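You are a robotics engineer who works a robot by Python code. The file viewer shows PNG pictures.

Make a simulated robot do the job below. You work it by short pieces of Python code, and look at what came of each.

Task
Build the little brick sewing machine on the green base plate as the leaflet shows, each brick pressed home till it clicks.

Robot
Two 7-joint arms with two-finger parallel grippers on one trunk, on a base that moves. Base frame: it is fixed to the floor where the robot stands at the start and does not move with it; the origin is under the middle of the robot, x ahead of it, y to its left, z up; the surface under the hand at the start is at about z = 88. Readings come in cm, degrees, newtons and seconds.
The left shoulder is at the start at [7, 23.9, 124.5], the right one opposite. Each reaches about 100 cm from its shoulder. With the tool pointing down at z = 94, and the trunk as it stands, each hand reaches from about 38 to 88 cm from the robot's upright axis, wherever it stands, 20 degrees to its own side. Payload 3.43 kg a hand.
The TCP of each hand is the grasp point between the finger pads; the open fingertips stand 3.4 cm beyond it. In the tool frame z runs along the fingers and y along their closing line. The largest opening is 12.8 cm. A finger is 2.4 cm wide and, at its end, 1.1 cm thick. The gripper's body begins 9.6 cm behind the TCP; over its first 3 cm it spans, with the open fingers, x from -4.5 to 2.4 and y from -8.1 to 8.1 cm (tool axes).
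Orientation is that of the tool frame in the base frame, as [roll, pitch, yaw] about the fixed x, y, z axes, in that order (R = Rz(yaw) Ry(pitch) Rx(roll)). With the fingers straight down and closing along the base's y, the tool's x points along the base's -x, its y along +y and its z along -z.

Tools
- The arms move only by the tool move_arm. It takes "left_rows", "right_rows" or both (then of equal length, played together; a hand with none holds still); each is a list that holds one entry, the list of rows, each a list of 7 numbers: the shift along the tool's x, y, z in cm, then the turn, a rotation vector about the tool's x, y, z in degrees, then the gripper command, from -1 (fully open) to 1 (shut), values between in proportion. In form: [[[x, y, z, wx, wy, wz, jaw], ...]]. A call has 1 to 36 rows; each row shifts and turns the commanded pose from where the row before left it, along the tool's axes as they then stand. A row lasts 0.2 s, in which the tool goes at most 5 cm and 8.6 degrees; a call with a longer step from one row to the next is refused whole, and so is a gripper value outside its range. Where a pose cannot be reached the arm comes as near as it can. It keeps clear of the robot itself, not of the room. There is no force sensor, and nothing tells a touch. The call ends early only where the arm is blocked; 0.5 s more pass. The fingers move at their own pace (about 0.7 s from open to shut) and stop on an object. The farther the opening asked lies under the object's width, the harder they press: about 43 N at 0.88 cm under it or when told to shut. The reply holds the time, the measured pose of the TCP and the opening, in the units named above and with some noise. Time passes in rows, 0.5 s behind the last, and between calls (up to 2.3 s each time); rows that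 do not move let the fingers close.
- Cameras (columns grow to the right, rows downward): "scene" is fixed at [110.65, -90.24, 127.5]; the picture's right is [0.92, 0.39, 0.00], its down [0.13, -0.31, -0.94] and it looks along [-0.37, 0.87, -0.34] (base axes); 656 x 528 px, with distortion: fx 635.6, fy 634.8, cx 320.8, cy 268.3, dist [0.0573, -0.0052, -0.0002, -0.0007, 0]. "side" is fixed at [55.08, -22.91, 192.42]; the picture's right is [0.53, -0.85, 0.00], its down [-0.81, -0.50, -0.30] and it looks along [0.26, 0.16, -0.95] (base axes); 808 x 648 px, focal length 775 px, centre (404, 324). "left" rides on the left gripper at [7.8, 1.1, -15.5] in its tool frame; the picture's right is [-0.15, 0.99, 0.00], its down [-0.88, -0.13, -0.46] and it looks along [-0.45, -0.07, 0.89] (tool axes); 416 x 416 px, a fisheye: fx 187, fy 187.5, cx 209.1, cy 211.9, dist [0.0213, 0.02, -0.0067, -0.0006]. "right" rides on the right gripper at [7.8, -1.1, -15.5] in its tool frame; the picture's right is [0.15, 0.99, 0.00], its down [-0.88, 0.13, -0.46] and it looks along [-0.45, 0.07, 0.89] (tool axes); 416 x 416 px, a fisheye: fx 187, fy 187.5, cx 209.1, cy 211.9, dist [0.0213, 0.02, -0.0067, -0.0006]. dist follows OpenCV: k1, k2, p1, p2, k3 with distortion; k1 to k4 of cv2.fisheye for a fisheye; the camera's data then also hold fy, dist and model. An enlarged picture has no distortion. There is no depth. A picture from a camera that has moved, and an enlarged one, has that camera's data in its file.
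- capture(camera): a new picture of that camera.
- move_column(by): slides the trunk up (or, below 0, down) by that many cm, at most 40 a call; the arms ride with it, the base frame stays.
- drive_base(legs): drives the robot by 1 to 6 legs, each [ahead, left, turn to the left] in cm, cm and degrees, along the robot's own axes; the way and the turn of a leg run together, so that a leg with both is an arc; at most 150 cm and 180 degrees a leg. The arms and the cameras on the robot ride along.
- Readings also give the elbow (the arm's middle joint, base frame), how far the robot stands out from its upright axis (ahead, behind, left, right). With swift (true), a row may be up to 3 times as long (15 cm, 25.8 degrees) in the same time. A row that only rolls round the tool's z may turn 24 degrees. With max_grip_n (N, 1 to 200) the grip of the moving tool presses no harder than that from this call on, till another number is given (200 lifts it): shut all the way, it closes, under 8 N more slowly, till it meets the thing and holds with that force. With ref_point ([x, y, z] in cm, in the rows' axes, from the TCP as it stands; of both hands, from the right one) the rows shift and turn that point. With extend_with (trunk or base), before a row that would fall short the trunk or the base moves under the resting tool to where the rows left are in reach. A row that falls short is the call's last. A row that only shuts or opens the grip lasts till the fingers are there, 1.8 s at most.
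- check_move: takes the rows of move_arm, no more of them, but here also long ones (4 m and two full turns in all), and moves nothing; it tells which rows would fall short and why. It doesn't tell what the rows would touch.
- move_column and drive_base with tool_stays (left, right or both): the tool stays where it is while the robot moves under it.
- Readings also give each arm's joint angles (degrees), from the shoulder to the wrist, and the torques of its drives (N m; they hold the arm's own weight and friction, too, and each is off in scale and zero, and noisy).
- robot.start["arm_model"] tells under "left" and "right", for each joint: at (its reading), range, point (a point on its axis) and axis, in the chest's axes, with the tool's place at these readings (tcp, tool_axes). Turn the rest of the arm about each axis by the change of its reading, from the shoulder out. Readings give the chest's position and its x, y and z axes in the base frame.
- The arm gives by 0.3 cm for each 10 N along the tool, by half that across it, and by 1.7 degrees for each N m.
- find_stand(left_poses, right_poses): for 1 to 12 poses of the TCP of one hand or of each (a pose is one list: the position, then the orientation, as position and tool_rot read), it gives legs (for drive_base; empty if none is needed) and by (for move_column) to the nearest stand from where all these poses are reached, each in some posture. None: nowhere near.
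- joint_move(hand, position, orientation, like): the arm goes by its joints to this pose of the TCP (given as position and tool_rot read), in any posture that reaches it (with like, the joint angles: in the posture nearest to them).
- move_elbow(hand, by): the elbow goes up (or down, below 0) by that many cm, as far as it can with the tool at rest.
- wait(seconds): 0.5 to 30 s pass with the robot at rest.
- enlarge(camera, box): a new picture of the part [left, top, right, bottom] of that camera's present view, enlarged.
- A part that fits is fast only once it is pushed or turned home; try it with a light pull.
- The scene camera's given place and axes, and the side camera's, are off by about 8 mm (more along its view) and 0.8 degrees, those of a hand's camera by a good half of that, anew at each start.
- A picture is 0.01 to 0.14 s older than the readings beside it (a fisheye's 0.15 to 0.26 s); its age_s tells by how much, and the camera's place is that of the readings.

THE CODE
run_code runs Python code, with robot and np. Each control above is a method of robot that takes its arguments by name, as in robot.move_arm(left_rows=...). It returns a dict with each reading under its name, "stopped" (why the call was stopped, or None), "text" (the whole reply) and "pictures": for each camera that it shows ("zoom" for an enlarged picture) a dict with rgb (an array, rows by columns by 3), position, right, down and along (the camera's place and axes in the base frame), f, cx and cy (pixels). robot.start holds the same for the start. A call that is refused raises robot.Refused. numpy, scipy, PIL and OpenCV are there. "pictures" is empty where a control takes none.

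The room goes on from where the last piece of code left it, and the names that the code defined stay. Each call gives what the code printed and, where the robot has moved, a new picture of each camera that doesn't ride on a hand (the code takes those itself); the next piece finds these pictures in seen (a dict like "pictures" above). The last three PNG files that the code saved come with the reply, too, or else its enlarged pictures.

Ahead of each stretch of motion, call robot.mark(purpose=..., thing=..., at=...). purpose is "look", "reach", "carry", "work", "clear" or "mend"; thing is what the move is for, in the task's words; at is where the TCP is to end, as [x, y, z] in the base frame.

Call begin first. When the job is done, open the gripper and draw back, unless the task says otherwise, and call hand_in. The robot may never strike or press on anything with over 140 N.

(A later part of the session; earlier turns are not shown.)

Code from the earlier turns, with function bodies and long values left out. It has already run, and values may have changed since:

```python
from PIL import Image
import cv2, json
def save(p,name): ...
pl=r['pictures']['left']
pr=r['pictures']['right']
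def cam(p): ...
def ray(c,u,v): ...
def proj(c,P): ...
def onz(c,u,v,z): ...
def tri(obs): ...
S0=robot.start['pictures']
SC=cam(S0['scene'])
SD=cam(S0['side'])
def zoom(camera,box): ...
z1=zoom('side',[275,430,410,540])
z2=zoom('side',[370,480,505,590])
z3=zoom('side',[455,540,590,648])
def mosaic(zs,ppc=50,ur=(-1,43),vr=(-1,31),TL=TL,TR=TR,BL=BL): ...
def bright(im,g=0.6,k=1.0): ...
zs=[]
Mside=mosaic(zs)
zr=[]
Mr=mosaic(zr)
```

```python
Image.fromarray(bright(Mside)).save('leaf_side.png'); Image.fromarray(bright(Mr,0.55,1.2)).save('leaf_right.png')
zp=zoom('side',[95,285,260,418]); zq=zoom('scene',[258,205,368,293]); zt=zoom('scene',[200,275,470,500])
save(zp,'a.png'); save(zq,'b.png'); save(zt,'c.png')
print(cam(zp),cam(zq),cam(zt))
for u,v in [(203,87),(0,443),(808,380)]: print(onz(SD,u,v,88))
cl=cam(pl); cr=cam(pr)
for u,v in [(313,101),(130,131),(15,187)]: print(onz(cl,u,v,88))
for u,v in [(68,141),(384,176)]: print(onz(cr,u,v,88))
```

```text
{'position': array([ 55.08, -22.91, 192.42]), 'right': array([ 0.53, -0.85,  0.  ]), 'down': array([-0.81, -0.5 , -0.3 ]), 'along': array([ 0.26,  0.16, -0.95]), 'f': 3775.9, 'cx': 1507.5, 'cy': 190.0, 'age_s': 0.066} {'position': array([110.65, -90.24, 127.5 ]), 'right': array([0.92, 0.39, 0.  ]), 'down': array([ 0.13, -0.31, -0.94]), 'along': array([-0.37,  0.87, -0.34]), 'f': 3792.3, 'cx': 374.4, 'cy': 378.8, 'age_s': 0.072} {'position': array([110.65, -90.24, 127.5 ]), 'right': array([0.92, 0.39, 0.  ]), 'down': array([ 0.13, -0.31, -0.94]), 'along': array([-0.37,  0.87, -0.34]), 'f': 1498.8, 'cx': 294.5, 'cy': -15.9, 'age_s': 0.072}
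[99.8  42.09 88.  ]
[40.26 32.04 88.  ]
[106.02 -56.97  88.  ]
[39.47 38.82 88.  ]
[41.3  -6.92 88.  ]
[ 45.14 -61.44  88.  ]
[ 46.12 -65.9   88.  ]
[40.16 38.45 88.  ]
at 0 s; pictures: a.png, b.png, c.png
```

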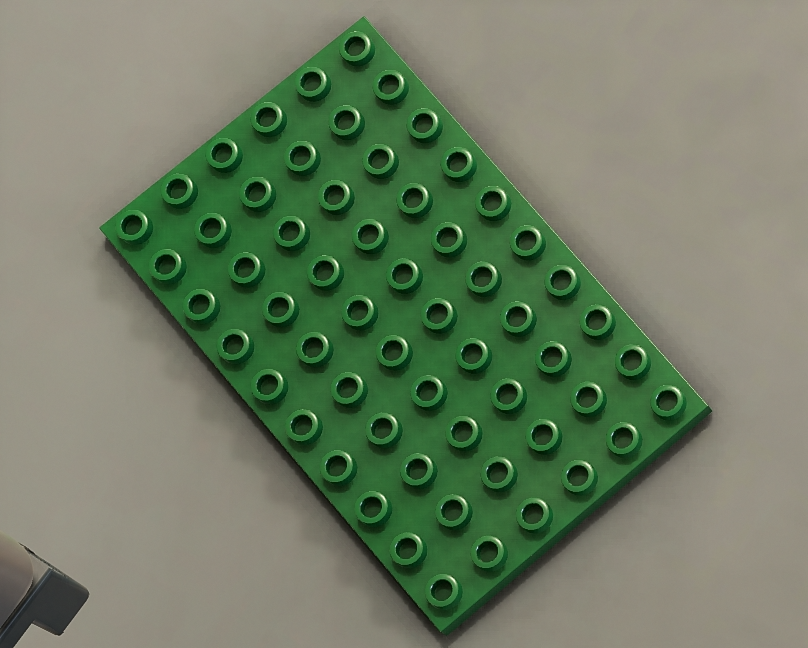

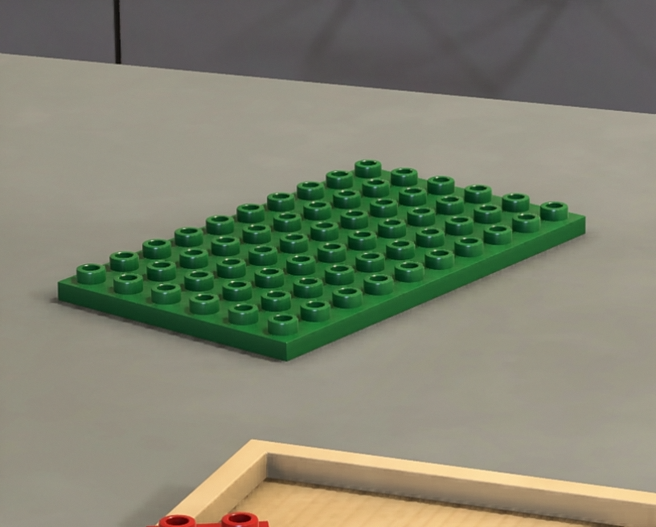

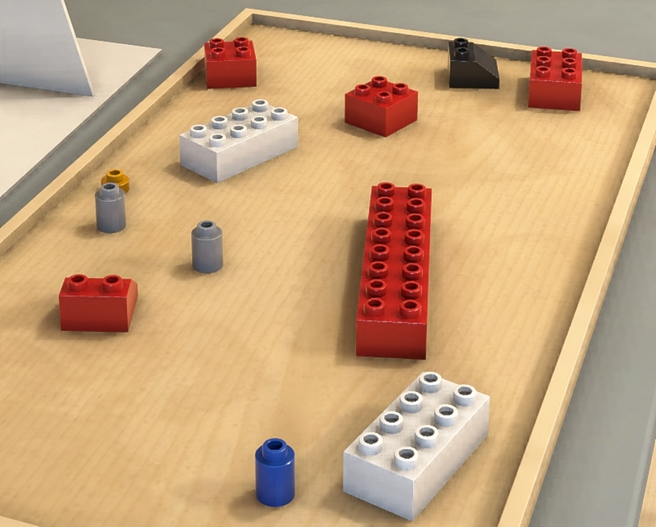

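```python
lib=r'''
import numpy as np, cv2
from scipy.spatial.transform import Rotation as Rot
from scipy.optimize import least_squares
from scipy.ndimage import map_coordinates, gaussian_filter
DIM=dict(p=1.6,g=0.02,h=1.92,hp=0.64,rs=0.48,ri=0.3,hs=0.36,rr=0.78,lip=0.36)
def T_of(pos,R):
    T=np.eye(4); T[:3,:3]=R; T[:3,3]=pos; return T
def Rz(a): return Rot.from_euler('z',a,degrees=True).as_matrix()
def Txy(x,y,z,yaw): return T_of([x,y,z],Rz(yaw))
def dT(v): return T_of(v[:3],Rot.from_rotvec(np.radians(v[3:6])).as_matrix())
def app(T,P): return np.asarray(P)@T[:3,:3].T+T[:3,3]
def yaw_of(T): return np.degrees(np.arctan2(T[1,0],T[0,0]))
def prism(prof,y0,y1):
    # profile in (x,z), counter-clockwise, extruded along y
    n=len(prof); planes=[]; edges=[]
    for k in range(n):
        a=np.array(prof[k]); b=np.array(prof[(k+1)%n]); t=(b-a)/np.linalg.norm(b-a); nn=np.array([t[1],0,-t[0]])
        planes.append(np.r_[nn,nn@[a[0],0,a[1]]])
        edges+= [([a[0],y0,a[1]],[b[0],y0,b[1]]),([a[0],y1,a[1]],[b[0],y1,b[1]]),([a[0],y0,a[1]],[a[0],y1,a[1]])]
    planes+=[np.array([0,-1,0,-y0]),np.array([0,1,0,y1])]
    return dict(planes=np.array(planes,float),edges=np.array(edges,float))
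def boxp(x0,x1,y0,y1,z0,z1): return prism([(x0,z0),(x1,z0),(x1,z1),(x0,z1)],y0,y1)
def model(kind,D=None):
    D=D or DIM; p=D['p']; g=D['g']; polys=[]; cyls=[]
    if kind[0]=='box':
        nx,ny=kind[1:3]; h=D[kind[3]]
        polys=[boxp(-nx*p/2+g,nx*p/2-g,-ny*p/2+g,ny*p/2-g,0,h)]
        st=[((i-(nx-1)/2)*p,(j-(ny-1)/2)*p) for i in range(nx) for j in range(ny)]
    elif kind[0]=='slope':   # slope falls toward +x
        h=D['h']; polys=[prism([(-p+g,0),(p-g,0),(p-g,D['lip']),(0,h),(-p+g,h)],-p+g,p-g)]
        st=[(-p/2,-p/2),(-p/2,p/2)]
    else:
        h=D[kind[1]]; cyls=[(0,0,D['rr'],0,h,0)]; st=[(0,0)]
    cyls+=[(x,y,D['rs'],h,h+D['hs'],D['ri']) for x,y in st]
    return dict(polys=polys,cyls=cyls,h=h)
def samples(M,o,step=0.12,nc=24):
    # o: camera position in the part's frame. returns points, tangents, tags
    P=[];Tn=[];G=[]
    for po in M['polys']:
        for a,b in po['edges']:
            L=np.linalg.norm(b-a); n=max(2,int(round(L/step/2))) if False else max(2,int(round(L/0.8))*5)
            s=(np.arange(n)+0.5)/n
            s=0.06/L+s*(1-0.12/L)
            P.append(a+s[:,None]*(b-a)); Tn.append(np.tile((b-a)/L,(n,1))); G+=['bot' if max(a[2],b[2])<1e-6 else 'edge']*n
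    for (x,y,r,z0,z1,ri) in M['cyls']:
        a=(np.arange(nc)+.5)*2*np.pi/nc; c=np.c_[np.cos(a),np.sin(a),0*a]; t=np.c_[-np.sin(a),np.cos(a),0*a]
        for rr,z,tag in ([(r,z1,'so'),(ri,z1,'si'),(r,z0,'sb')] if ri else [(r,z1,'ct'),(r,z0,'cb')]):
            P.append(c*rr+[x,y,z]); Tn.append(t); G+=[tag]*nc
        d=np.array([o[0]-x,o[1]-y]); L=np.linalg.norm(d); a0=np.arctan2(d[1],d[0]); da=np.arccos(min(r/max(L,1e-6),1))
        n=2 if ri else 10
        for aa in(a0+da,a0-da):
            s=(np.arange(n)+1)/(n+1)
            P.append(np.c_[np.full(n,x+r*np.cos(aa)),np.full(n,y+r*np.sin(aa)),z0+s*(z1-z0)]); Tn.append(np.tile([0,0,1.],(n,1))); G+=['ss' if ri else 'cs']*n
    return np.vstack(P),np.vstack(Tn),np.array(G)
def hidden(M,P,o,e=0.01):
    d=o-P; H=np.zeros(len(P),bool)
    for po in M['polys']:
        N=po['planes'][:,:3]; c=po['planes'][:,3]-e
        num=c-P@N.T; den=d@N.T; den=np.where(abs(den)<1e-9,1e-9,den); t=num/den
        t0=np.max(np.where(den<0,t,0),1); t1=np.min(np.where(den>0,t,1),1); H|=(np.maximum(t0,0)<np.minimum(t1,1))
    if M['cyls']:
        C=np.array(M['cyls'],float); qx=P[:,0:1]-C[:,0]; qy=P[:,1:2]-C[:,1]; A=(d[:,0]**2+d[:,1]**2)[:,None]+1e-12
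        B=qx*d[:,0:1]+qy*d[:,1:2]; Cc=qx*qx+qy*qy-(C[:,2]-e)**2; disc=B*B-A*Cc; s=np.sqrt(np.maximum(disc,0))
        ta=(-B-s)/A; tb=(-B+s)/A; dz=np.where(abs(d[:,2:3])<1e-9,1e-9,d[:,2:3])
        u=(C[:,3]-e-P[:,2:3])/dz; v=(C[:,4]-e-P[:,2:3])/dz
        t0=np.maximum(np.maximum(ta,np.minimum(u,v)),0); t1=np.minimum(np.minimum(tb,np.maximum(u,v)),1)
        H|=((disc>0)&(t0<t1)).any(1)
    return H
def camT(c):
    R=np.c_[c['right'],c['down'],c['along']]; u,_,vt=np.linalg.svd(R); return T_of(c['position'],u@vt)
def pin(K,Pc): return np.stack([Pc[...,0]/Pc[...,2]*K[0]+K[1],Pc[...,1]/Pc[...,2]*K[0]+K[2]],-1)
inv=np.linalg.inv
class View:
    def __init__(s,z,name,Ttool=None,gap=None):
        s.rgb=z['rgb']; s.K=np.array([z['f'],z['cx']-0.5,z['cy']-0.5]); s.T0=camT(z); s.name=name; s.Ttool=Ttool; s.gap=gap; s._im=None
    @property
    def im(s):
        if s._im is None: s._im=cv2.GaussianBlur(np.sqrt(s.rgb.astype(np.float32)/255.+0.01),(0,0),0.9)
        return s._im
def visible(view,Tc,M,To,occ=(),tags=None):
    o=app(inv(To),Tc[:3,3]); P,Tn,G=samples(M,o); k=~hidden(M,P,o); W=app(To,P)
    for M2,T2 in occ:
        Ti=inv(T2); k&=~hidden(M2,app(Ti,W),app(Ti,Tc[:3,3]),e=M2.get('e',0.01))
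    Pc=app(inv(Tc),W); uv=pin(view.K,Pc); h,w=view.rgb.shape[:2]
    k&=(Pc[:,2]>0)&(uv[:,0]>4)&(uv[:,0]<w-5)&(uv[:,1]>4)&(uv[:,1]<h-5)
    if tags is not None: k&=np.isin(G,tags)
    return P,Tn,G,k
def match(view,Tc,M,To,occ=(),rng=6,tags=None,thr=0.008):
    P,Tn,G,k=visible(view,Tc,M,To,occ,tags); idx=np.where(k)[0]
    Tco=inv(Tc)@To; uv=pin(view.K,app(Tco,P[k])); t=pin(view.K,app(Tco,P[k]+0.01*Tn[k]))-uv; t/=np.linalg.norm(t,axis=1)[:,None]+1e-12
    n=np.c_[-t[:,1],t[:,0]]; s=np.arange(-rng-1,rng+1.01,0.25)
    if len(idx)==0: return dict(idx=idx,P=P[k],q=uv,n=n,w=np.zeros(0),G=G[k],d=np.zeros(0))
    prof=0
    for a in(-1.5,0,1.5):
        X=(uv[:,None,:]+s[None,:,None]*n[:,None,:]+a*t[:,None,:]).astype(np.float32)
        prof=prof+cv2.remap(view.im,X[...,0],X[...,1],cv2.INTER_LINEAR,borderMode=cv2.BORDER_REPLICATE)/3
    gr=np.linalg.norm(prof[:,4:]-prof[:,:-4],axis=2); ss=s[2:-2]
    pk=np.zeros_like(gr,bool); pk[:,1:-1]=(gr[:,1:-1]>=gr[:,:-2])&(gr[:,1:-1]>gr[:,2:])
    sc=np.where(pk,np.sqrt(gr)*np.exp(-0.5*(ss/(0.7*rng))**2),0); j=np.clip(sc.argmax(1),1,len(ss)-2); r=np.arange(len(j))
    a,b,c=gr[r,j-1],gr[r,j],gr[r,j+1]; d=ss[j]+0.25*np.clip(0.5*(a-c)/np.minimum(a-2*b+c,-1e-9),-1,1)
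    ok=(sc.max(1)>0)&(b>thr); w=np.clip(b/0.04,0,1)
    return dict(idx=idx[ok],P=P[k][ok],q=(uv+d[:,None]*n)[ok],n=n[ok],w=w[ok],G=G[k][ok],d=d[ok])
def resid(view,Tc,To,m,P=None):
    P=m['P'] if P is None else P
    return ((pin(view.K,app(inv(Tc)@To,P))-m['q'])*m['n']).sum(1)*m['w']
def draw(view,Tc,items,occ=(),sc=1,img=None,col=(0,255,255),g=0.7):
    im=img if img is not None else cv2.resize((255*(view.rgb/255.)**g).astype(np.uint8),None,fx=sc,fy=sc,interpolation=cv2.INTER_CUBIC)
    for i,(M,To) in enumerate(items):
        P,Tn,G,k=visible(view,Tc,M,To,list(occ)+[x for j,x in enumerate(items) if j!=i])
        for u,v in (pin(view.K,app(inv(Tc)@To,P[k]))+0.5)*sc-0.5: cv2.circle(im,(int(round(u*16)),int(round(v*16))),12,col,-1,cv2.LINE_AA,4)
    return im
def fit(views,Tcs,M,To,dof=(0,1,5),occ=(),rngs=(12,8,5,3,2.5,2.5),tags=None,prior=None):
    dof=list(dof); T0=To.copy(); x=np.zeros(len(dof))
    def Tx(x):
        v=np.zeros(6); v[dof]=x; return T0@dT(v)
    for rng in rngs:
        ms=[match(v,Tc,M,Tx(x),occ,rng,tags) for v,Tc in zip(views,Tcs)]
        def f(x):
            r=[resid(v,Tc,Tx(x),m) for v,Tc,m in zip(views,Tcs,ms)]
            if prior is not None: r.append(x/np.array(prior))
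            return np.concatenate(r)
        s=least_squares(f,x,loss='cauchy',f_scale=max(0.6,rng/4)); x=s.x
    return Tx(x),dict(n=len(s.fun),mad=float(np.median(abs(s.fun))),x=x,ms=ms)
def coarse(view,Tc,M,To,occ=(),R=40,tags=None):
    # best picture shift of the model's edges (oriented gradient correlation)
    P,Tn,G,k=visible(view,Tc,M,To,occ,tags); Tco=inv(Tc)@To; uv=pin(view.K,app(Tco,P[k])); t=pin(view.K,app(Tco,P[k]+0.01*Tn[k]))-uv; t/=np.linalg.norm(t,axis=1)[:,None]+1e-12
    im=cv2.GaussianBlur(view.im,(0,0),0.8); gx=cv2.Sobel(im,cv2.CV_32F,1,0)/8; gy=cv2.Sobel(im,cv2.CV_32F,0,1)/8
    pad=lambda a:np.pad(a,((R,R),(R,R),(0,0))); gx=pad(gx); gy=pad(gy); S=np.zeros((2*R+1,2*R+1))
    st=max(1,len(uv)//600)
    for (u,v),(tx,ty) in zip(np.round(uv[::st]).astype(int),t[::st]):
        a=gx[v:v+2*R+1,u:u+2*R+1]; b=gy[v:v+2*R+1,u:u+2*R+1]
        S+=np.minimum(np.linalg.norm(-ty*a+tx*b,axis=2),0.04)-0.7*np.minimum(np.linalg.norm(tx*a+ty*b,axis=2),0.04)
    j,i=np.unravel_index(S.argmax(),S.shape); c=app(Tco,P[k]).mean(0); u0=pin(view.K,c)+[i-R,j-R]
    w=Tc[:3,:3]@np.array([(u0[0]-view.K[1])/view.K[0],(u0[1]-view.K[2])/view.K[0],1]); cw=app(Tc,c); o=Tc[:3,3]
    T=To.copy(); T[:3,3]+=o+w*(cw[2]-o[2])/w[2]-cw
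    return T,S.max()/len(uv[::st])
'''
open('lib.py','w').write(lib); exec(lib)
KIND=dict(plate=('box',10,6,'hp'),w1=('box',4,2,'h'),w2=('box',4,2,'h'),g1=('round','h'),g2=('round','h'),r23=('box',3,2,'h'),ra=('box',2,2,'h'),rb=('box',2,2,'h'),r28=('box',8,2,'h'),blue=('round','h'),rs=('slope',),bs=('slope',),yel=('round','hp'))
MOD={k:model(v) for k,v in KIND.items()}
# rough places from the side picture (top centre pixel, a pixel along the part's x)
rough=dict(w1=((472,406),(487,427)),w2=((681,377),(700,391)),g1=((560,429),None),g2=((526,464),None),r23=((431,262),(445,266)),ra=((389,399),(400,399.5)),rb=((447,340),(455,349)),r28=((581,362),(625,373)),blue=((693,422),None),rs=((590,470),(578,468.5)),bs=((408,291),(410,281)),yel=((494,462),None))
OBJ={}
for k,(a,b) in rough.items():
    zt_=88.3+MOD[k]['h']; A=onz(SD,*a,zt_); yw=0
    if b: B=onz(SD,*b,zt_); yw=np.degrees(np.arctan2(*(B-A)[1::-1]))
    OBJ[k]=Txy(A[0],A[1],88.3,yw)
OBJ['plate']=Txy(63.23,19.39,87.9,-105)
def zoom_at(camera,c,P,w=None):
    W,H={'side':(808,648),'scene':(656,528)}.get(camera,(416,416)); w=w or W/6+1; h=w*H/W
    u,v=proj(c,P); x=min(max(u-w/2,0),W-w); y=min(max(v-h/2,0),H-h)
    return zoom(camera,[x,y,x+w,y+h])
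VS={}
ims=[]
for k in OBJ:
    v=View(zoom_at('side',SD,OBJ[k][:3,3]+[0,0,1],165 if k=='plate' else None),'side'); VS[k]=v
    T,s=coarse(v,v.T0,MOD[k],OBJ[k],R=15)
    T,info=fit([v],[v.T0],MOD[k],T,dof=(0,1) if KIND[k][0]=='round' else (0,1,5),rngs=(6,5,4,3,2.5,2.5)); OBJ[k]=T
    print(k,T[:3,3],round(yaw_of(T),1),info['n'],round(info['mad'],2))
    u,vv=pin(v.K,app(inv(v.T0),T[:3,3]+[0,0,1])).astype(int); im=draw(v,v.T0,[(MOD[k],T)],sc=2)
    ims.append(cv2.getRectSubPix(im,(480,480),(2.0*u,2.0*vv)))
Image.fromarray(np.vstack([np.hstack(ims[i:i+4]) for i in(0,4,8)])).save('a.png')
Image.fromarray(im).save('b.png')
```

```text
w1 [ 77.92 -19.37  88.3 ] -112.3 728 0.44
w2 [ 96.16 -41.63  88.3 ] -101.1 734 0.5
g1 [ 81.52 -31.05  88.3 ] 0.0 123 0.32
g2 [ 75.04 -29.39  88.3 ] 0.0 122 0.35
r23 [92.79 -3.93 88.3 ] -77.2 573 0.47
ra [72.7  -9.49 88.3 ] -61.3 409 0.4
rb [ 83.97 -11.94  88.3 ] -108.3 408 0.4
r28 [ 90.87 -28.99  88.3 ] -73.1 1371 0.56
blue [ 91.57 -45.63  88.3 ] 0.0 123 0.41
rs [ 78.66 -36.9   88.3 ] 109.6 294 0.57
bs [87.32 -3.62 88.3 ] 19.8 284 0.44
yel [ 73.25 -25.74  88.3 ] 0.0 121 0.39
plate [63.29 19.48 87.9 ] -105.4 4410 0.62
at 0 s; pictures: a.png, b.png
```

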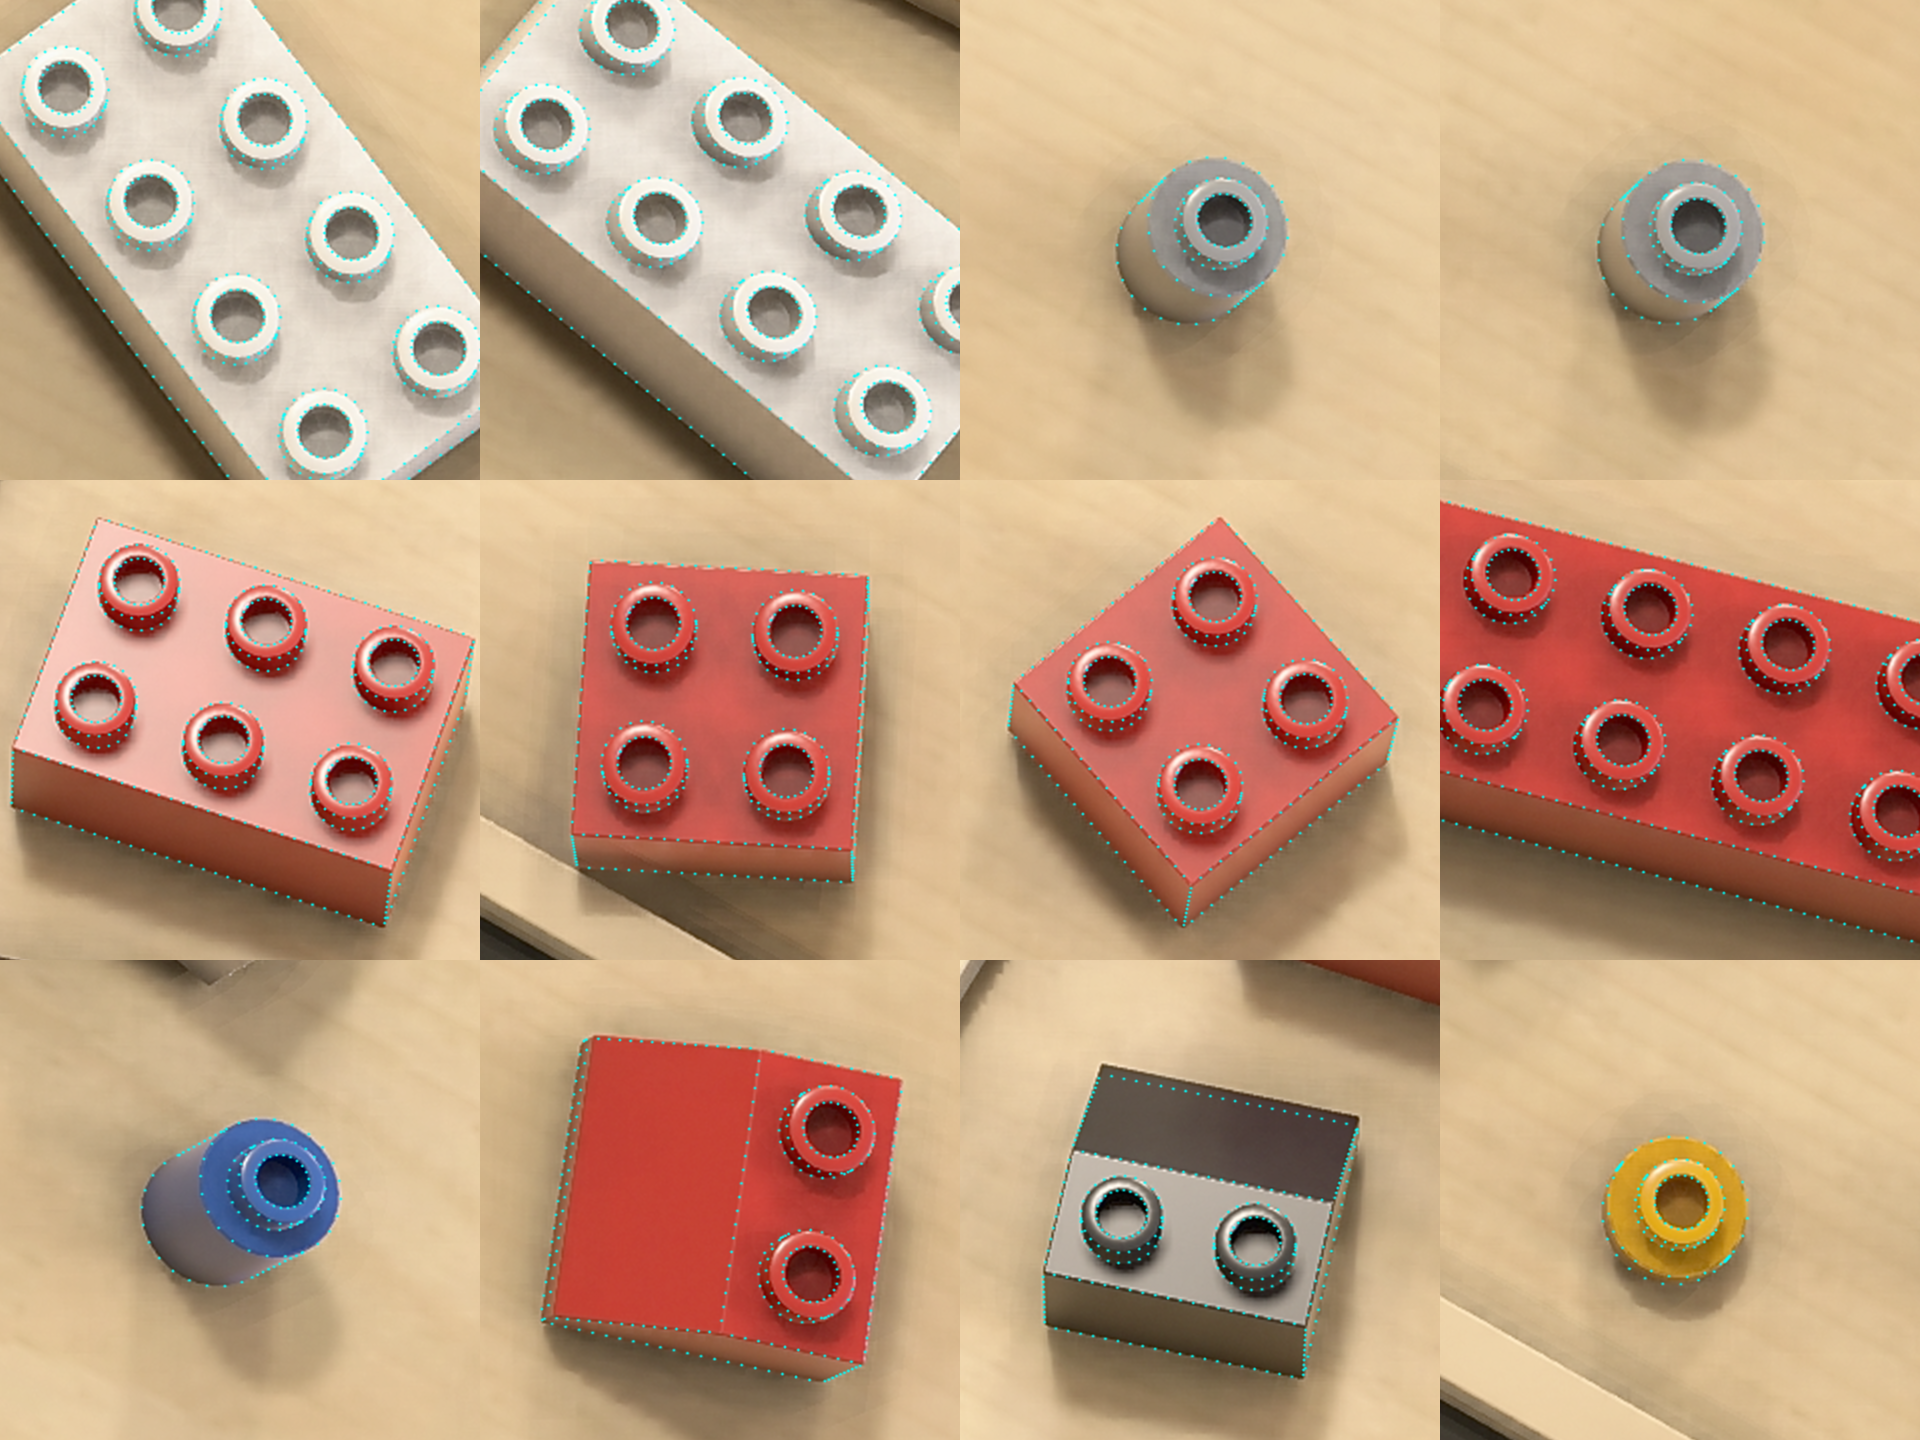

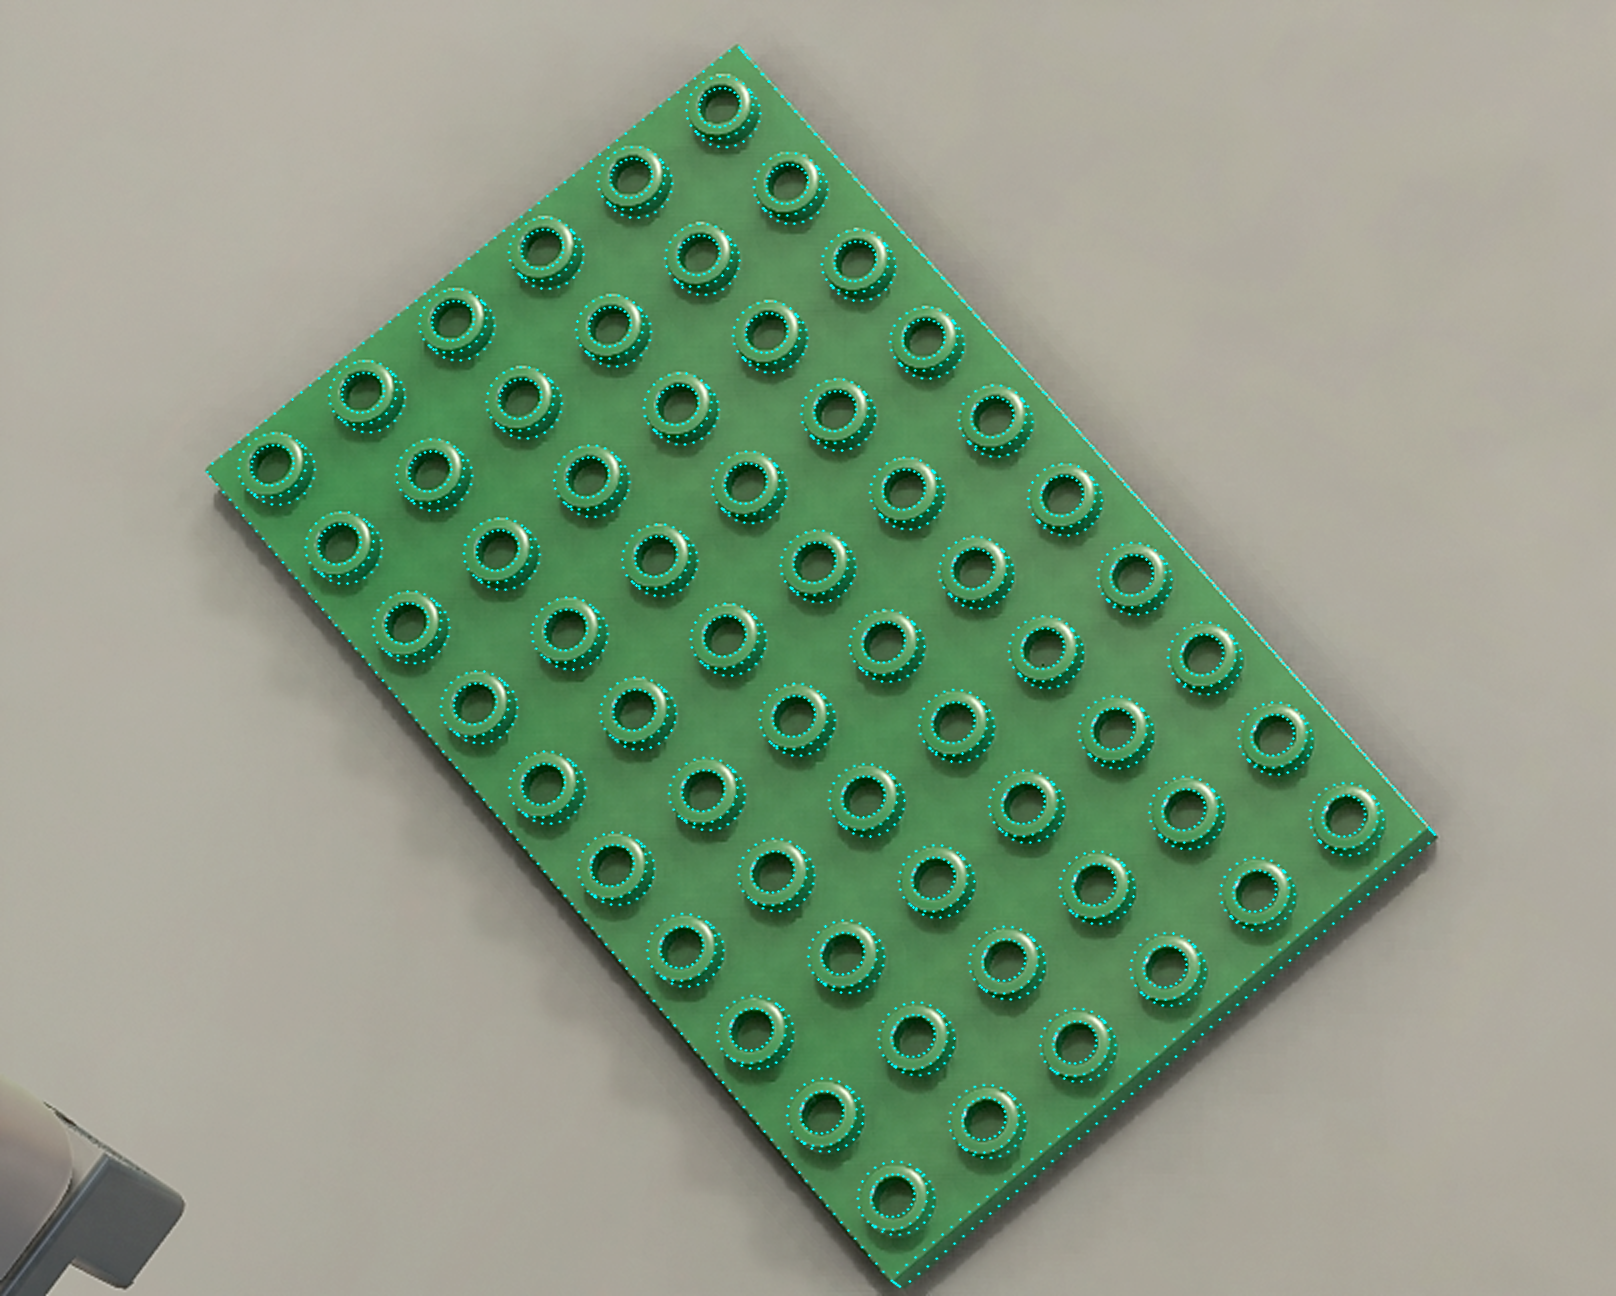

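```python
VC={}; OC={}; ims=[]
for k in OBJ:
    v=View(zoom_at('scene',SC,OBJ[k][:3,3]+[0,0,1]),'scene'); VC[k]=v
    occ=[(MOD['g2'],OC['g2'])] if k=='yel' else []
    T,s=coarse(v,v.T0,MOD[k],OBJ[k],R=45,occ=[(MOD['g2'],OBJ['g2'])] if k=='yel' else [])
    T,info=fit([v],[v.T0],MOD[k],T,dof=(0,1) if KIND[k][0]=='round' else (0,1,2,5),occ=occ,rngs=(6,5,4,3,2.5,2.5)); OC[k]=T
    print(k,T[:3,3],T[:3,3]-OBJ[k][:3,3],round(yaw_of(T),1),info['n'],round(info['mad'],2))
    u,vv=pin(v.K,app(inv(v.T0),T[:3,3]+[0,0,1])).astype(int); im=draw(v,v.T0,[(MOD[k],T)],occ=occ,sc=2)
    ims.append(cv2.getRectSubPix(im,(480,480),(2.0*u,2.0*vv)))
Image.fromarray(np.vstack([np.hstack(ims[i:i+4]) for i in(0,4,8)])).save('a.png')
zf1=zoom('scene',[165,5,295,125]); zf2=zoom('scene',[0,0,160,135]); zf3=zoom('side',[40,375,175,483])
Image.fromarray(bright(np.hstack([zf1['rgb'],zf2['rgb']]))).save('b.png'); Image.fromarray(bright(zf3['rgb'])).save('c.png')
```

```text
w1 [ 77.42 -19.94  88.93] [-0.5  -0.57  0.63] -111.7 694 0.55
w2 [ 95.55 -41.92  88.73] [-0.61 -0.29  0.43] -100.6 697 0.64
g1 [ 80.6  -30.66  88.3 ] [-0.91  0.39  0.  ] 0.0 116 0.5
g2 [ 74.09 -28.99  88.3 ] [-0.95  0.4   0.  ] 0.0 117 0.49
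r23 [91.96 -4.14 88.87] [-0.83 -0.21  0.57] -77.0 527 0.55
ra [72.01 -9.75 88.81] [-0.69 -0.26  0.51] -61.1 392 0.66
rb [ 83.23 -12.17  88.8 ] [-0.74 -0.24  0.5 ] -107.8 389 0.61
r28 [ 90.38 -29.77  89.06] [-0.49 -0.78  0.76] -72.9 1357 0.78
blue [ 90.82 -45.44  88.3 ] [-0.74  0.2   0.  ] 0.0 117 0.57
rs [ 78.05 -37.02  88.55] [-0.6  -0.13  0.25] 110.2 247 0.5
bs [86.73 -4.52 89.15] [-0.59 -0.9   0.85] 19.7 273 0.67
yel [ 72.25 -25.3   88.3 ] [-1.    0.44  0.  ] 0.0 100 0.6
plate [63.1  18.01 88.69] [-0.19 -1.47  0.79] -104.7 4249 0.76
at 0 s; pictures: a.png, b.png, c.png
```

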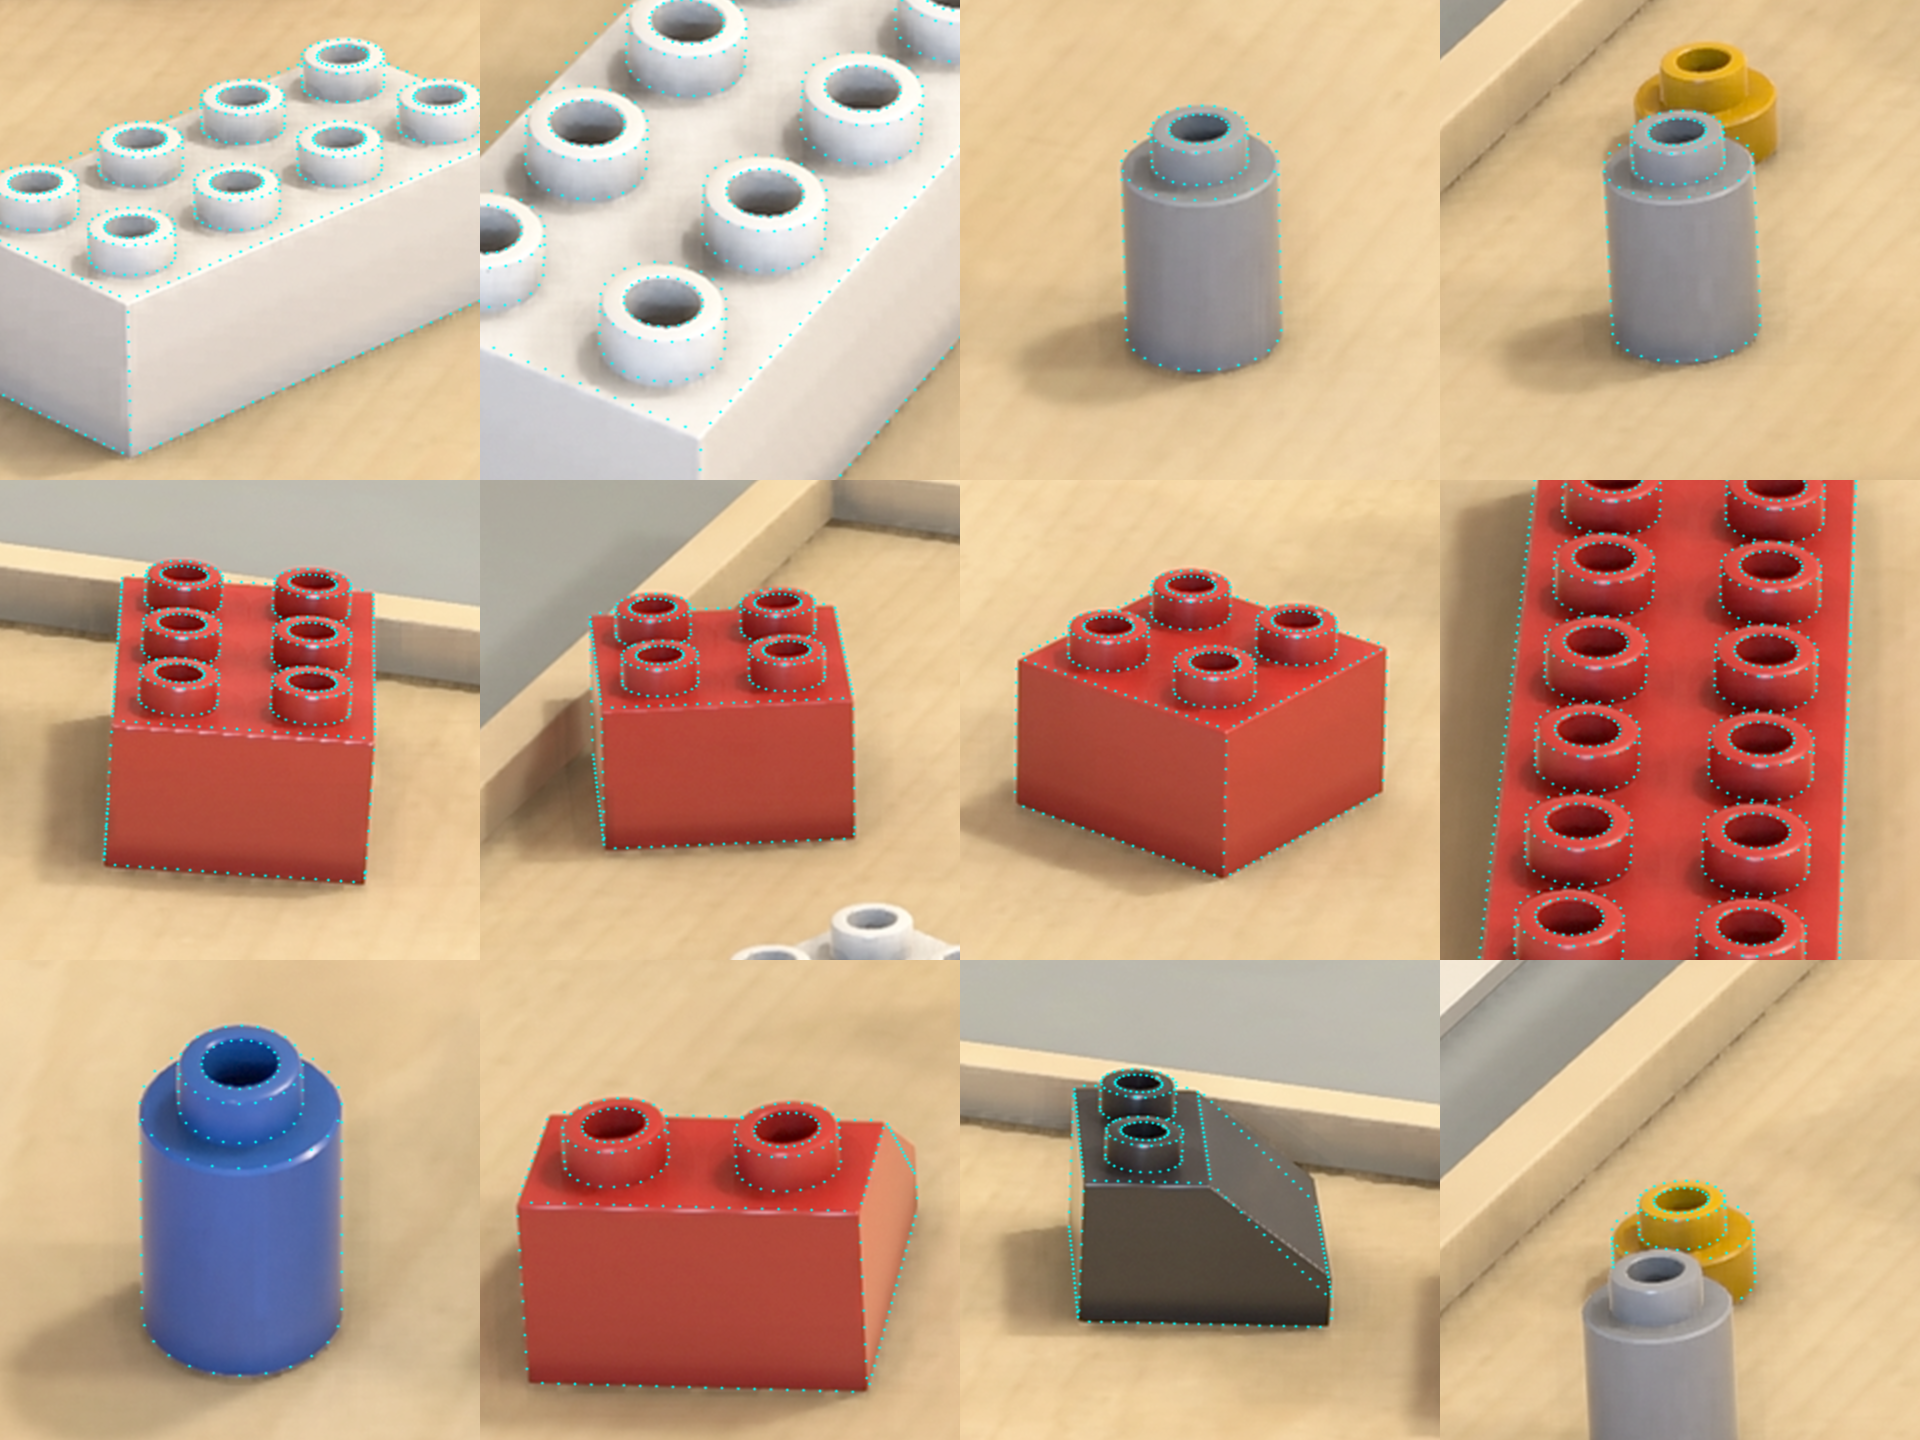

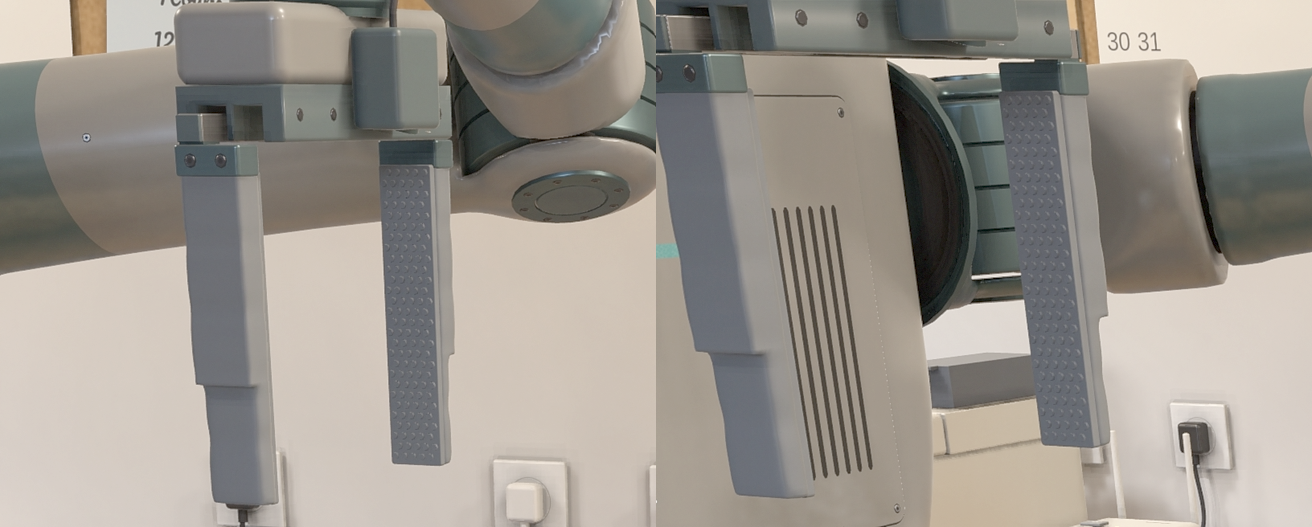

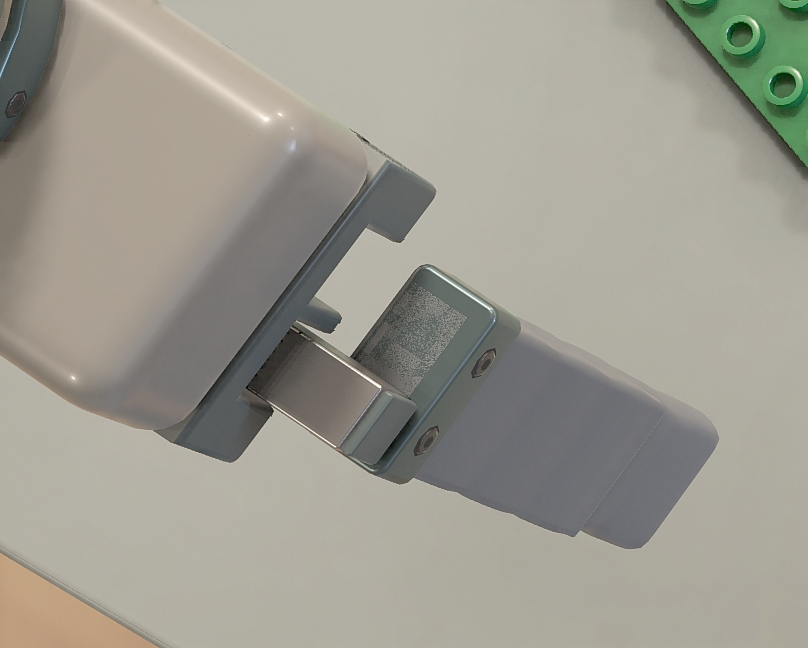

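```python
za=zoom('left',[90,0,270,150]); zb=zoom('right',[150,0,350,190]); zc=zoom('right',[40,70,240,200]); 
Image.fromarray(bright(np.hstack([za['rgb'],zb['rgb'],zc['rgb']]),0.6)).resize((1872,624),Image.LANCZOS).save('a.png')
zd=zoom('side',[0,400,400,648]); ze=zoom('scene',[0,0,330,260])
Image.fromarray(bright(zd['rgb'])).save('b.png'); Image.fromarray(bright(ze['rgb'])).save('c.png')
print(cam(za),cam(zb),cam(zc))
for i in range(5):
    r=robot.capture(camera='right'); p=r['pictures']['right']; print(p['position'],np.round(p['along']*1000,1),r.get('right_position'),r.get('right_tool_rot'),r.get('time'))
print(r['text'])
```

```text
{'position': array([ 43.3 ,  12.4 , 133.07]), 'right': array([ 0.15,  0.99, -0.  ]), 'down': array([ 0.88, -0.13,  0.45]), 'along': array([ 0.45, -0.07, -0.89]), 'f': 97.0, 'cx': 207.8, 'cy': 207.8, 'age_s': 0.204} {'position': array([ 39.04, -24.52, 136.08]), 'right': array([-0.15,  0.99, -0.  ]), 'down': array([0.88, 0.13, 0.46]), 'along': array([ 0.45,  0.07, -0.89]), 'f': 97.0, 'cx': 207.8, 'cy': 207.8, 'age_s': 0.185} {'position': array([ 39.04, -24.52, 136.08]), 'right': array([-0.15,  0.99, -0.  ]), 'down': array([0.88, 0.13, 0.46]), 'along': array([ 0.45,  0.07, -0.89]), 'f': 177.2, 'cx': 379.8, 'cy': 379.8, 'age_s': 0.185}
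[ 39.04 -24.52 136.08] [ 450.4   66.2 -890.4] None None None
[ 39.04 -24.52 136.08] [ 450.4   66.2 -890.4] None None None
[ 39.04 -24.52 136.08] [ 450.4   66.2 -890.4] None None None
[ 39.04 -24.52 136.08] [ 450.4   66.2 -890.4] None None None
[ 39.04 -24.52 136.08] [ 450.4   66.2 -890.4] None None None
taken
at 0 s; pictures: a.png, b.png, c.png
```

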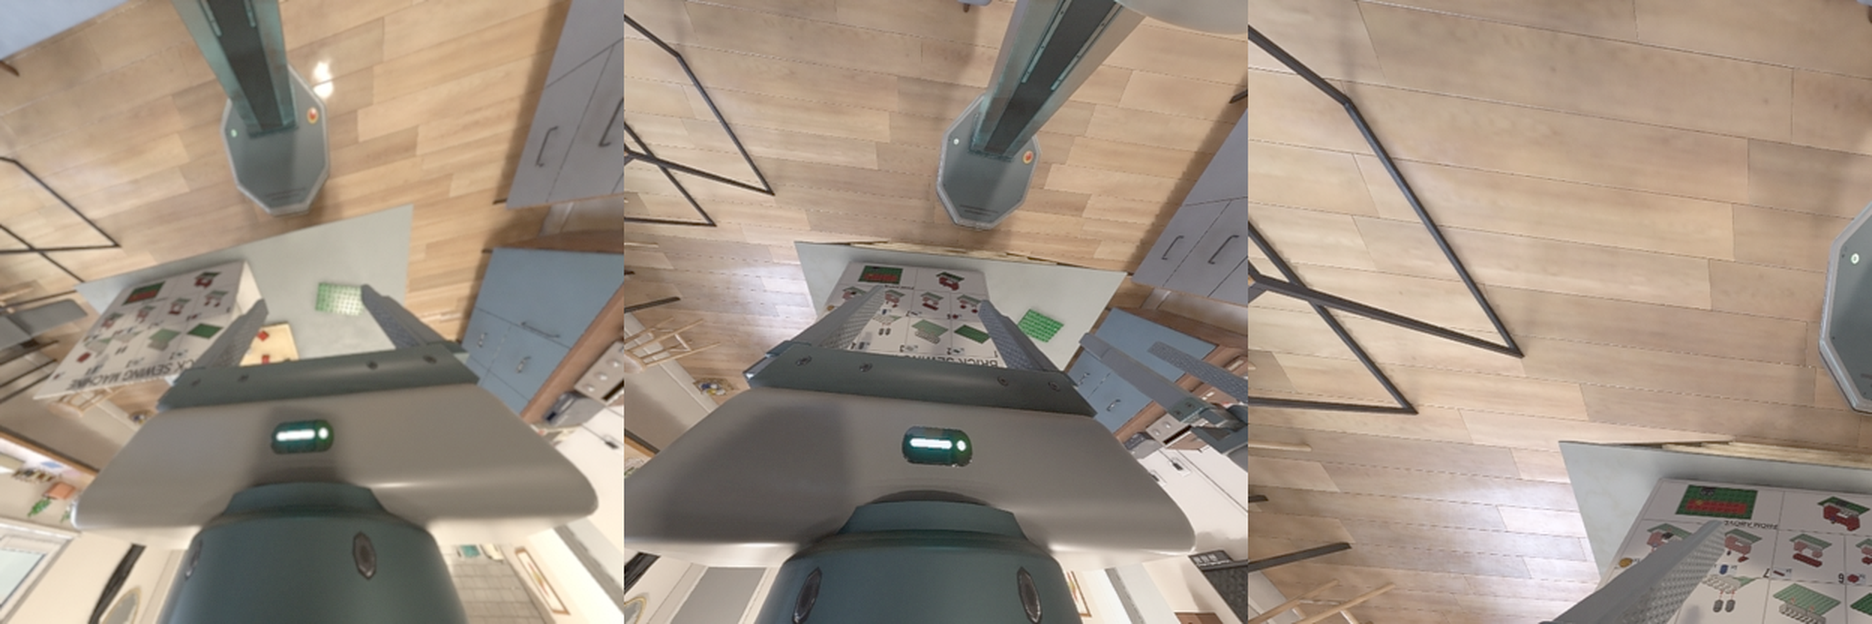

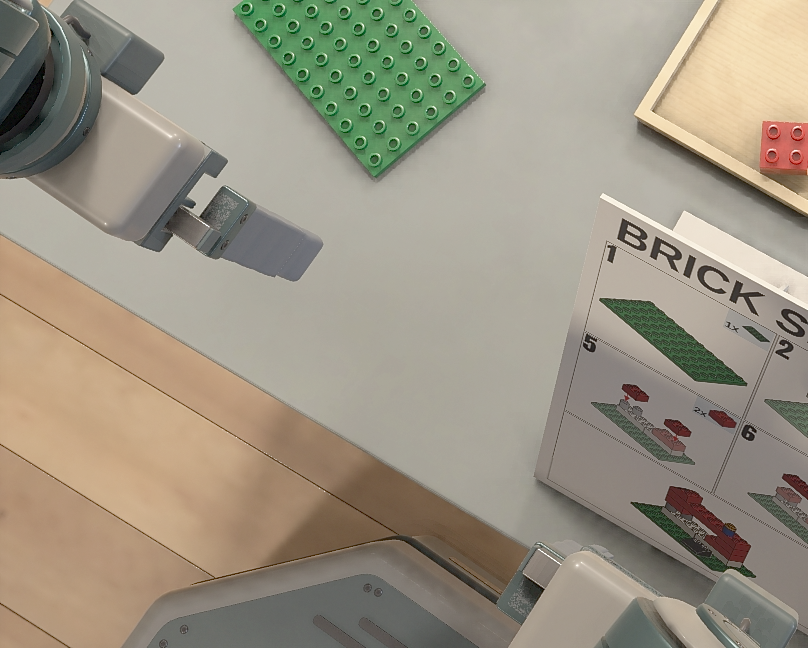

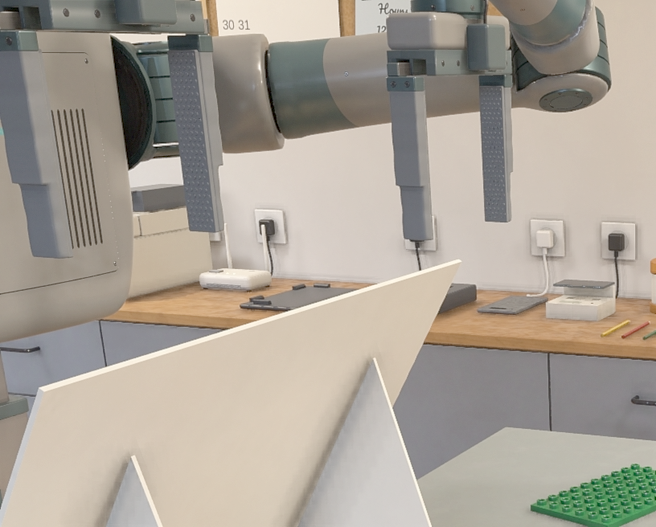

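```python
for a,b in [((255,95),(1262,78)),((265,165),(1253,150)),((327,205),(1293,218)),((410,195),(1375,235)),((452,130),(1433,190)),((445,65),(1445,122)),((300,93),(1318,108)),((387,73),(1400,120))]:
    print(tri([(cl,a[0]/2,a[1]/2),(cr,(b[0]-832)/2,b[1]/2)]))
czd=cam(zd)
for u,v in [(0,233),(520,545)]: print('edge',onz(czd,u,v,88))
for u,v in [(400,537),(165,592)]: print('base',onz(czd,u,v,20),onz(czd,u,v,30))
AM=robot.start['arm_model']
def fk(h,q):
    m=AM[h]; T=np.eye(4); pts=[]; ax=[]
    for i in range(7):
        p=np.array(m['point'][i]); a=np.array(m['axis'][i]); a=a/np.linalg.norm(a)
        pts.append(app(T,p)); ax.append(T[:3,:3]@a)
        R=Rot.from_rotvec(a*np.radians(q[i]-m['at'][i])).as_matrix(); T=T@T_of(p-R@p,R)
    A=np.array(m['tool_axes']).T; u,_,vt=np.linalg.svd(A)
    return T@T_of(m['tcp'],u@vt),np.array(pts),np.array(ax)
for h in('left','right'):
    T,pts,ax=fk(h,AM[h]['at']); print(h,np.linalg.norm(pts[3]-pts[1]),np.linalg.norm(pts[5]-pts[3]),np.linalg.norm(T[:3,3]-pts[5]))
    q=np.array(AM[h]['at']); 
    for e in (2,20,40,60,80):
        q[3]=e; T,pts,ax=fk(h,q); print(e,np.linalg.norm(pts[5]-pts[1]))
def toolR(yaw): return Rz(yaw)@np.diag([1.,-1,-1])   # yaw = heading of the tool's x (camera side)
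def rpy(R): return Rot.from_matrix(R).as_euler('xyz',degrees=True)
G=dict(w1=(77.7,-19.5,-112),w2=(96,-41.7,-101),g1=(81.2,-31,-105),g2=(74.7,-29.3,-105),r23=(92.5,-4,-77),ra=(72.4,-9.5,-61),rb=(83.7,-12,-108),r28=(90.7,-29.2,-73),blue=(91.3,-45.6,-105),rs=(78.4,-36.9,-70),plate=(64,19.3,-105))
for h in('right','left'):
  for off in(0,180):
    poses=[[x,y,92.5]+list(rpy(toolR(a+off))) for x,y,a in G.values()]
    try: r=robot.find_stand(**{h+'_poses':[[float(t) for t in p] for p in poses]}); print(h,off,r['text'])
    except Exception as e: print(e)
```

```text
(array([-15.08, -28.84,  17.82]), [array([0.1, 0.8]), array([ 0.3, -0.7])])
(array([ 10.02, -27.9 ,  21.38]), [array([0. , 0.6]), array([ 0.2, -0.6])])
(array([ 27.19, -12.76,  17.  ]), [array([-0. ,  2.1]), array([ 0.7, -1.9])])
(array([28.33, 12.15, 20.73]), [array([-0. ,  0.3]), array([ 0.1, -0.3])])
(array([10.78, 26.32, 24.24]), [array([-0., -1.]), array([-0.4,  0.8])])
(array([-12.78,  28.09,  20.2 ]), [array([-0.2, -2.8]), array([-1. ,  2.4])])
(array([ -4.36, -12.15,  29.8 ]), [array([0.1, 2.3]), array([ 1. , -2.1])])
(array([-7.08, 11.38, 27.35]), [array([-0. ,  0.2]), array([ 0.1, -0.2])])
edge [40.31 32.08 88.  ]
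edge [42.59 -8.74 88.  ]
base [28.49 11.55 20.  ] [30.04  9.55 30.  ]
base [11.37 28.9  20.  ] [13.9  25.89 30.  ]
left 42.966936125351076 33.82217763539184 23.600544485244402
2 76.60991183472761
20 76.49448255174678
40 74.19089332105399
60 69.67010015728445
80 63.077350821558724
right 42.97061903207819 33.81324148909714 23.59054471605096
2 76.60507709848972
20 76.48875131346638
40 74.18442376233511
60 69.66319583052352
80 63.07035289910844
right 0 legs: [[7.5, -15.0, 0.0], [0.0, 0.0, 60.0]]
by: 0.0
right 180 legs: [[7.5, -15.0, 0.0], [0.0, 0.0, 60.0]]
by: 0.0
left 0 legs: [[7.5, -30.0, 0.0], [0.0, 0.0, -60.0]]
by: 0.0
left 180 legs: [[7.5, -30.0, 0.0], [0.0, 0.0, -60.0]]
by: 0.0
at 0 s; pictures: scene, side
```

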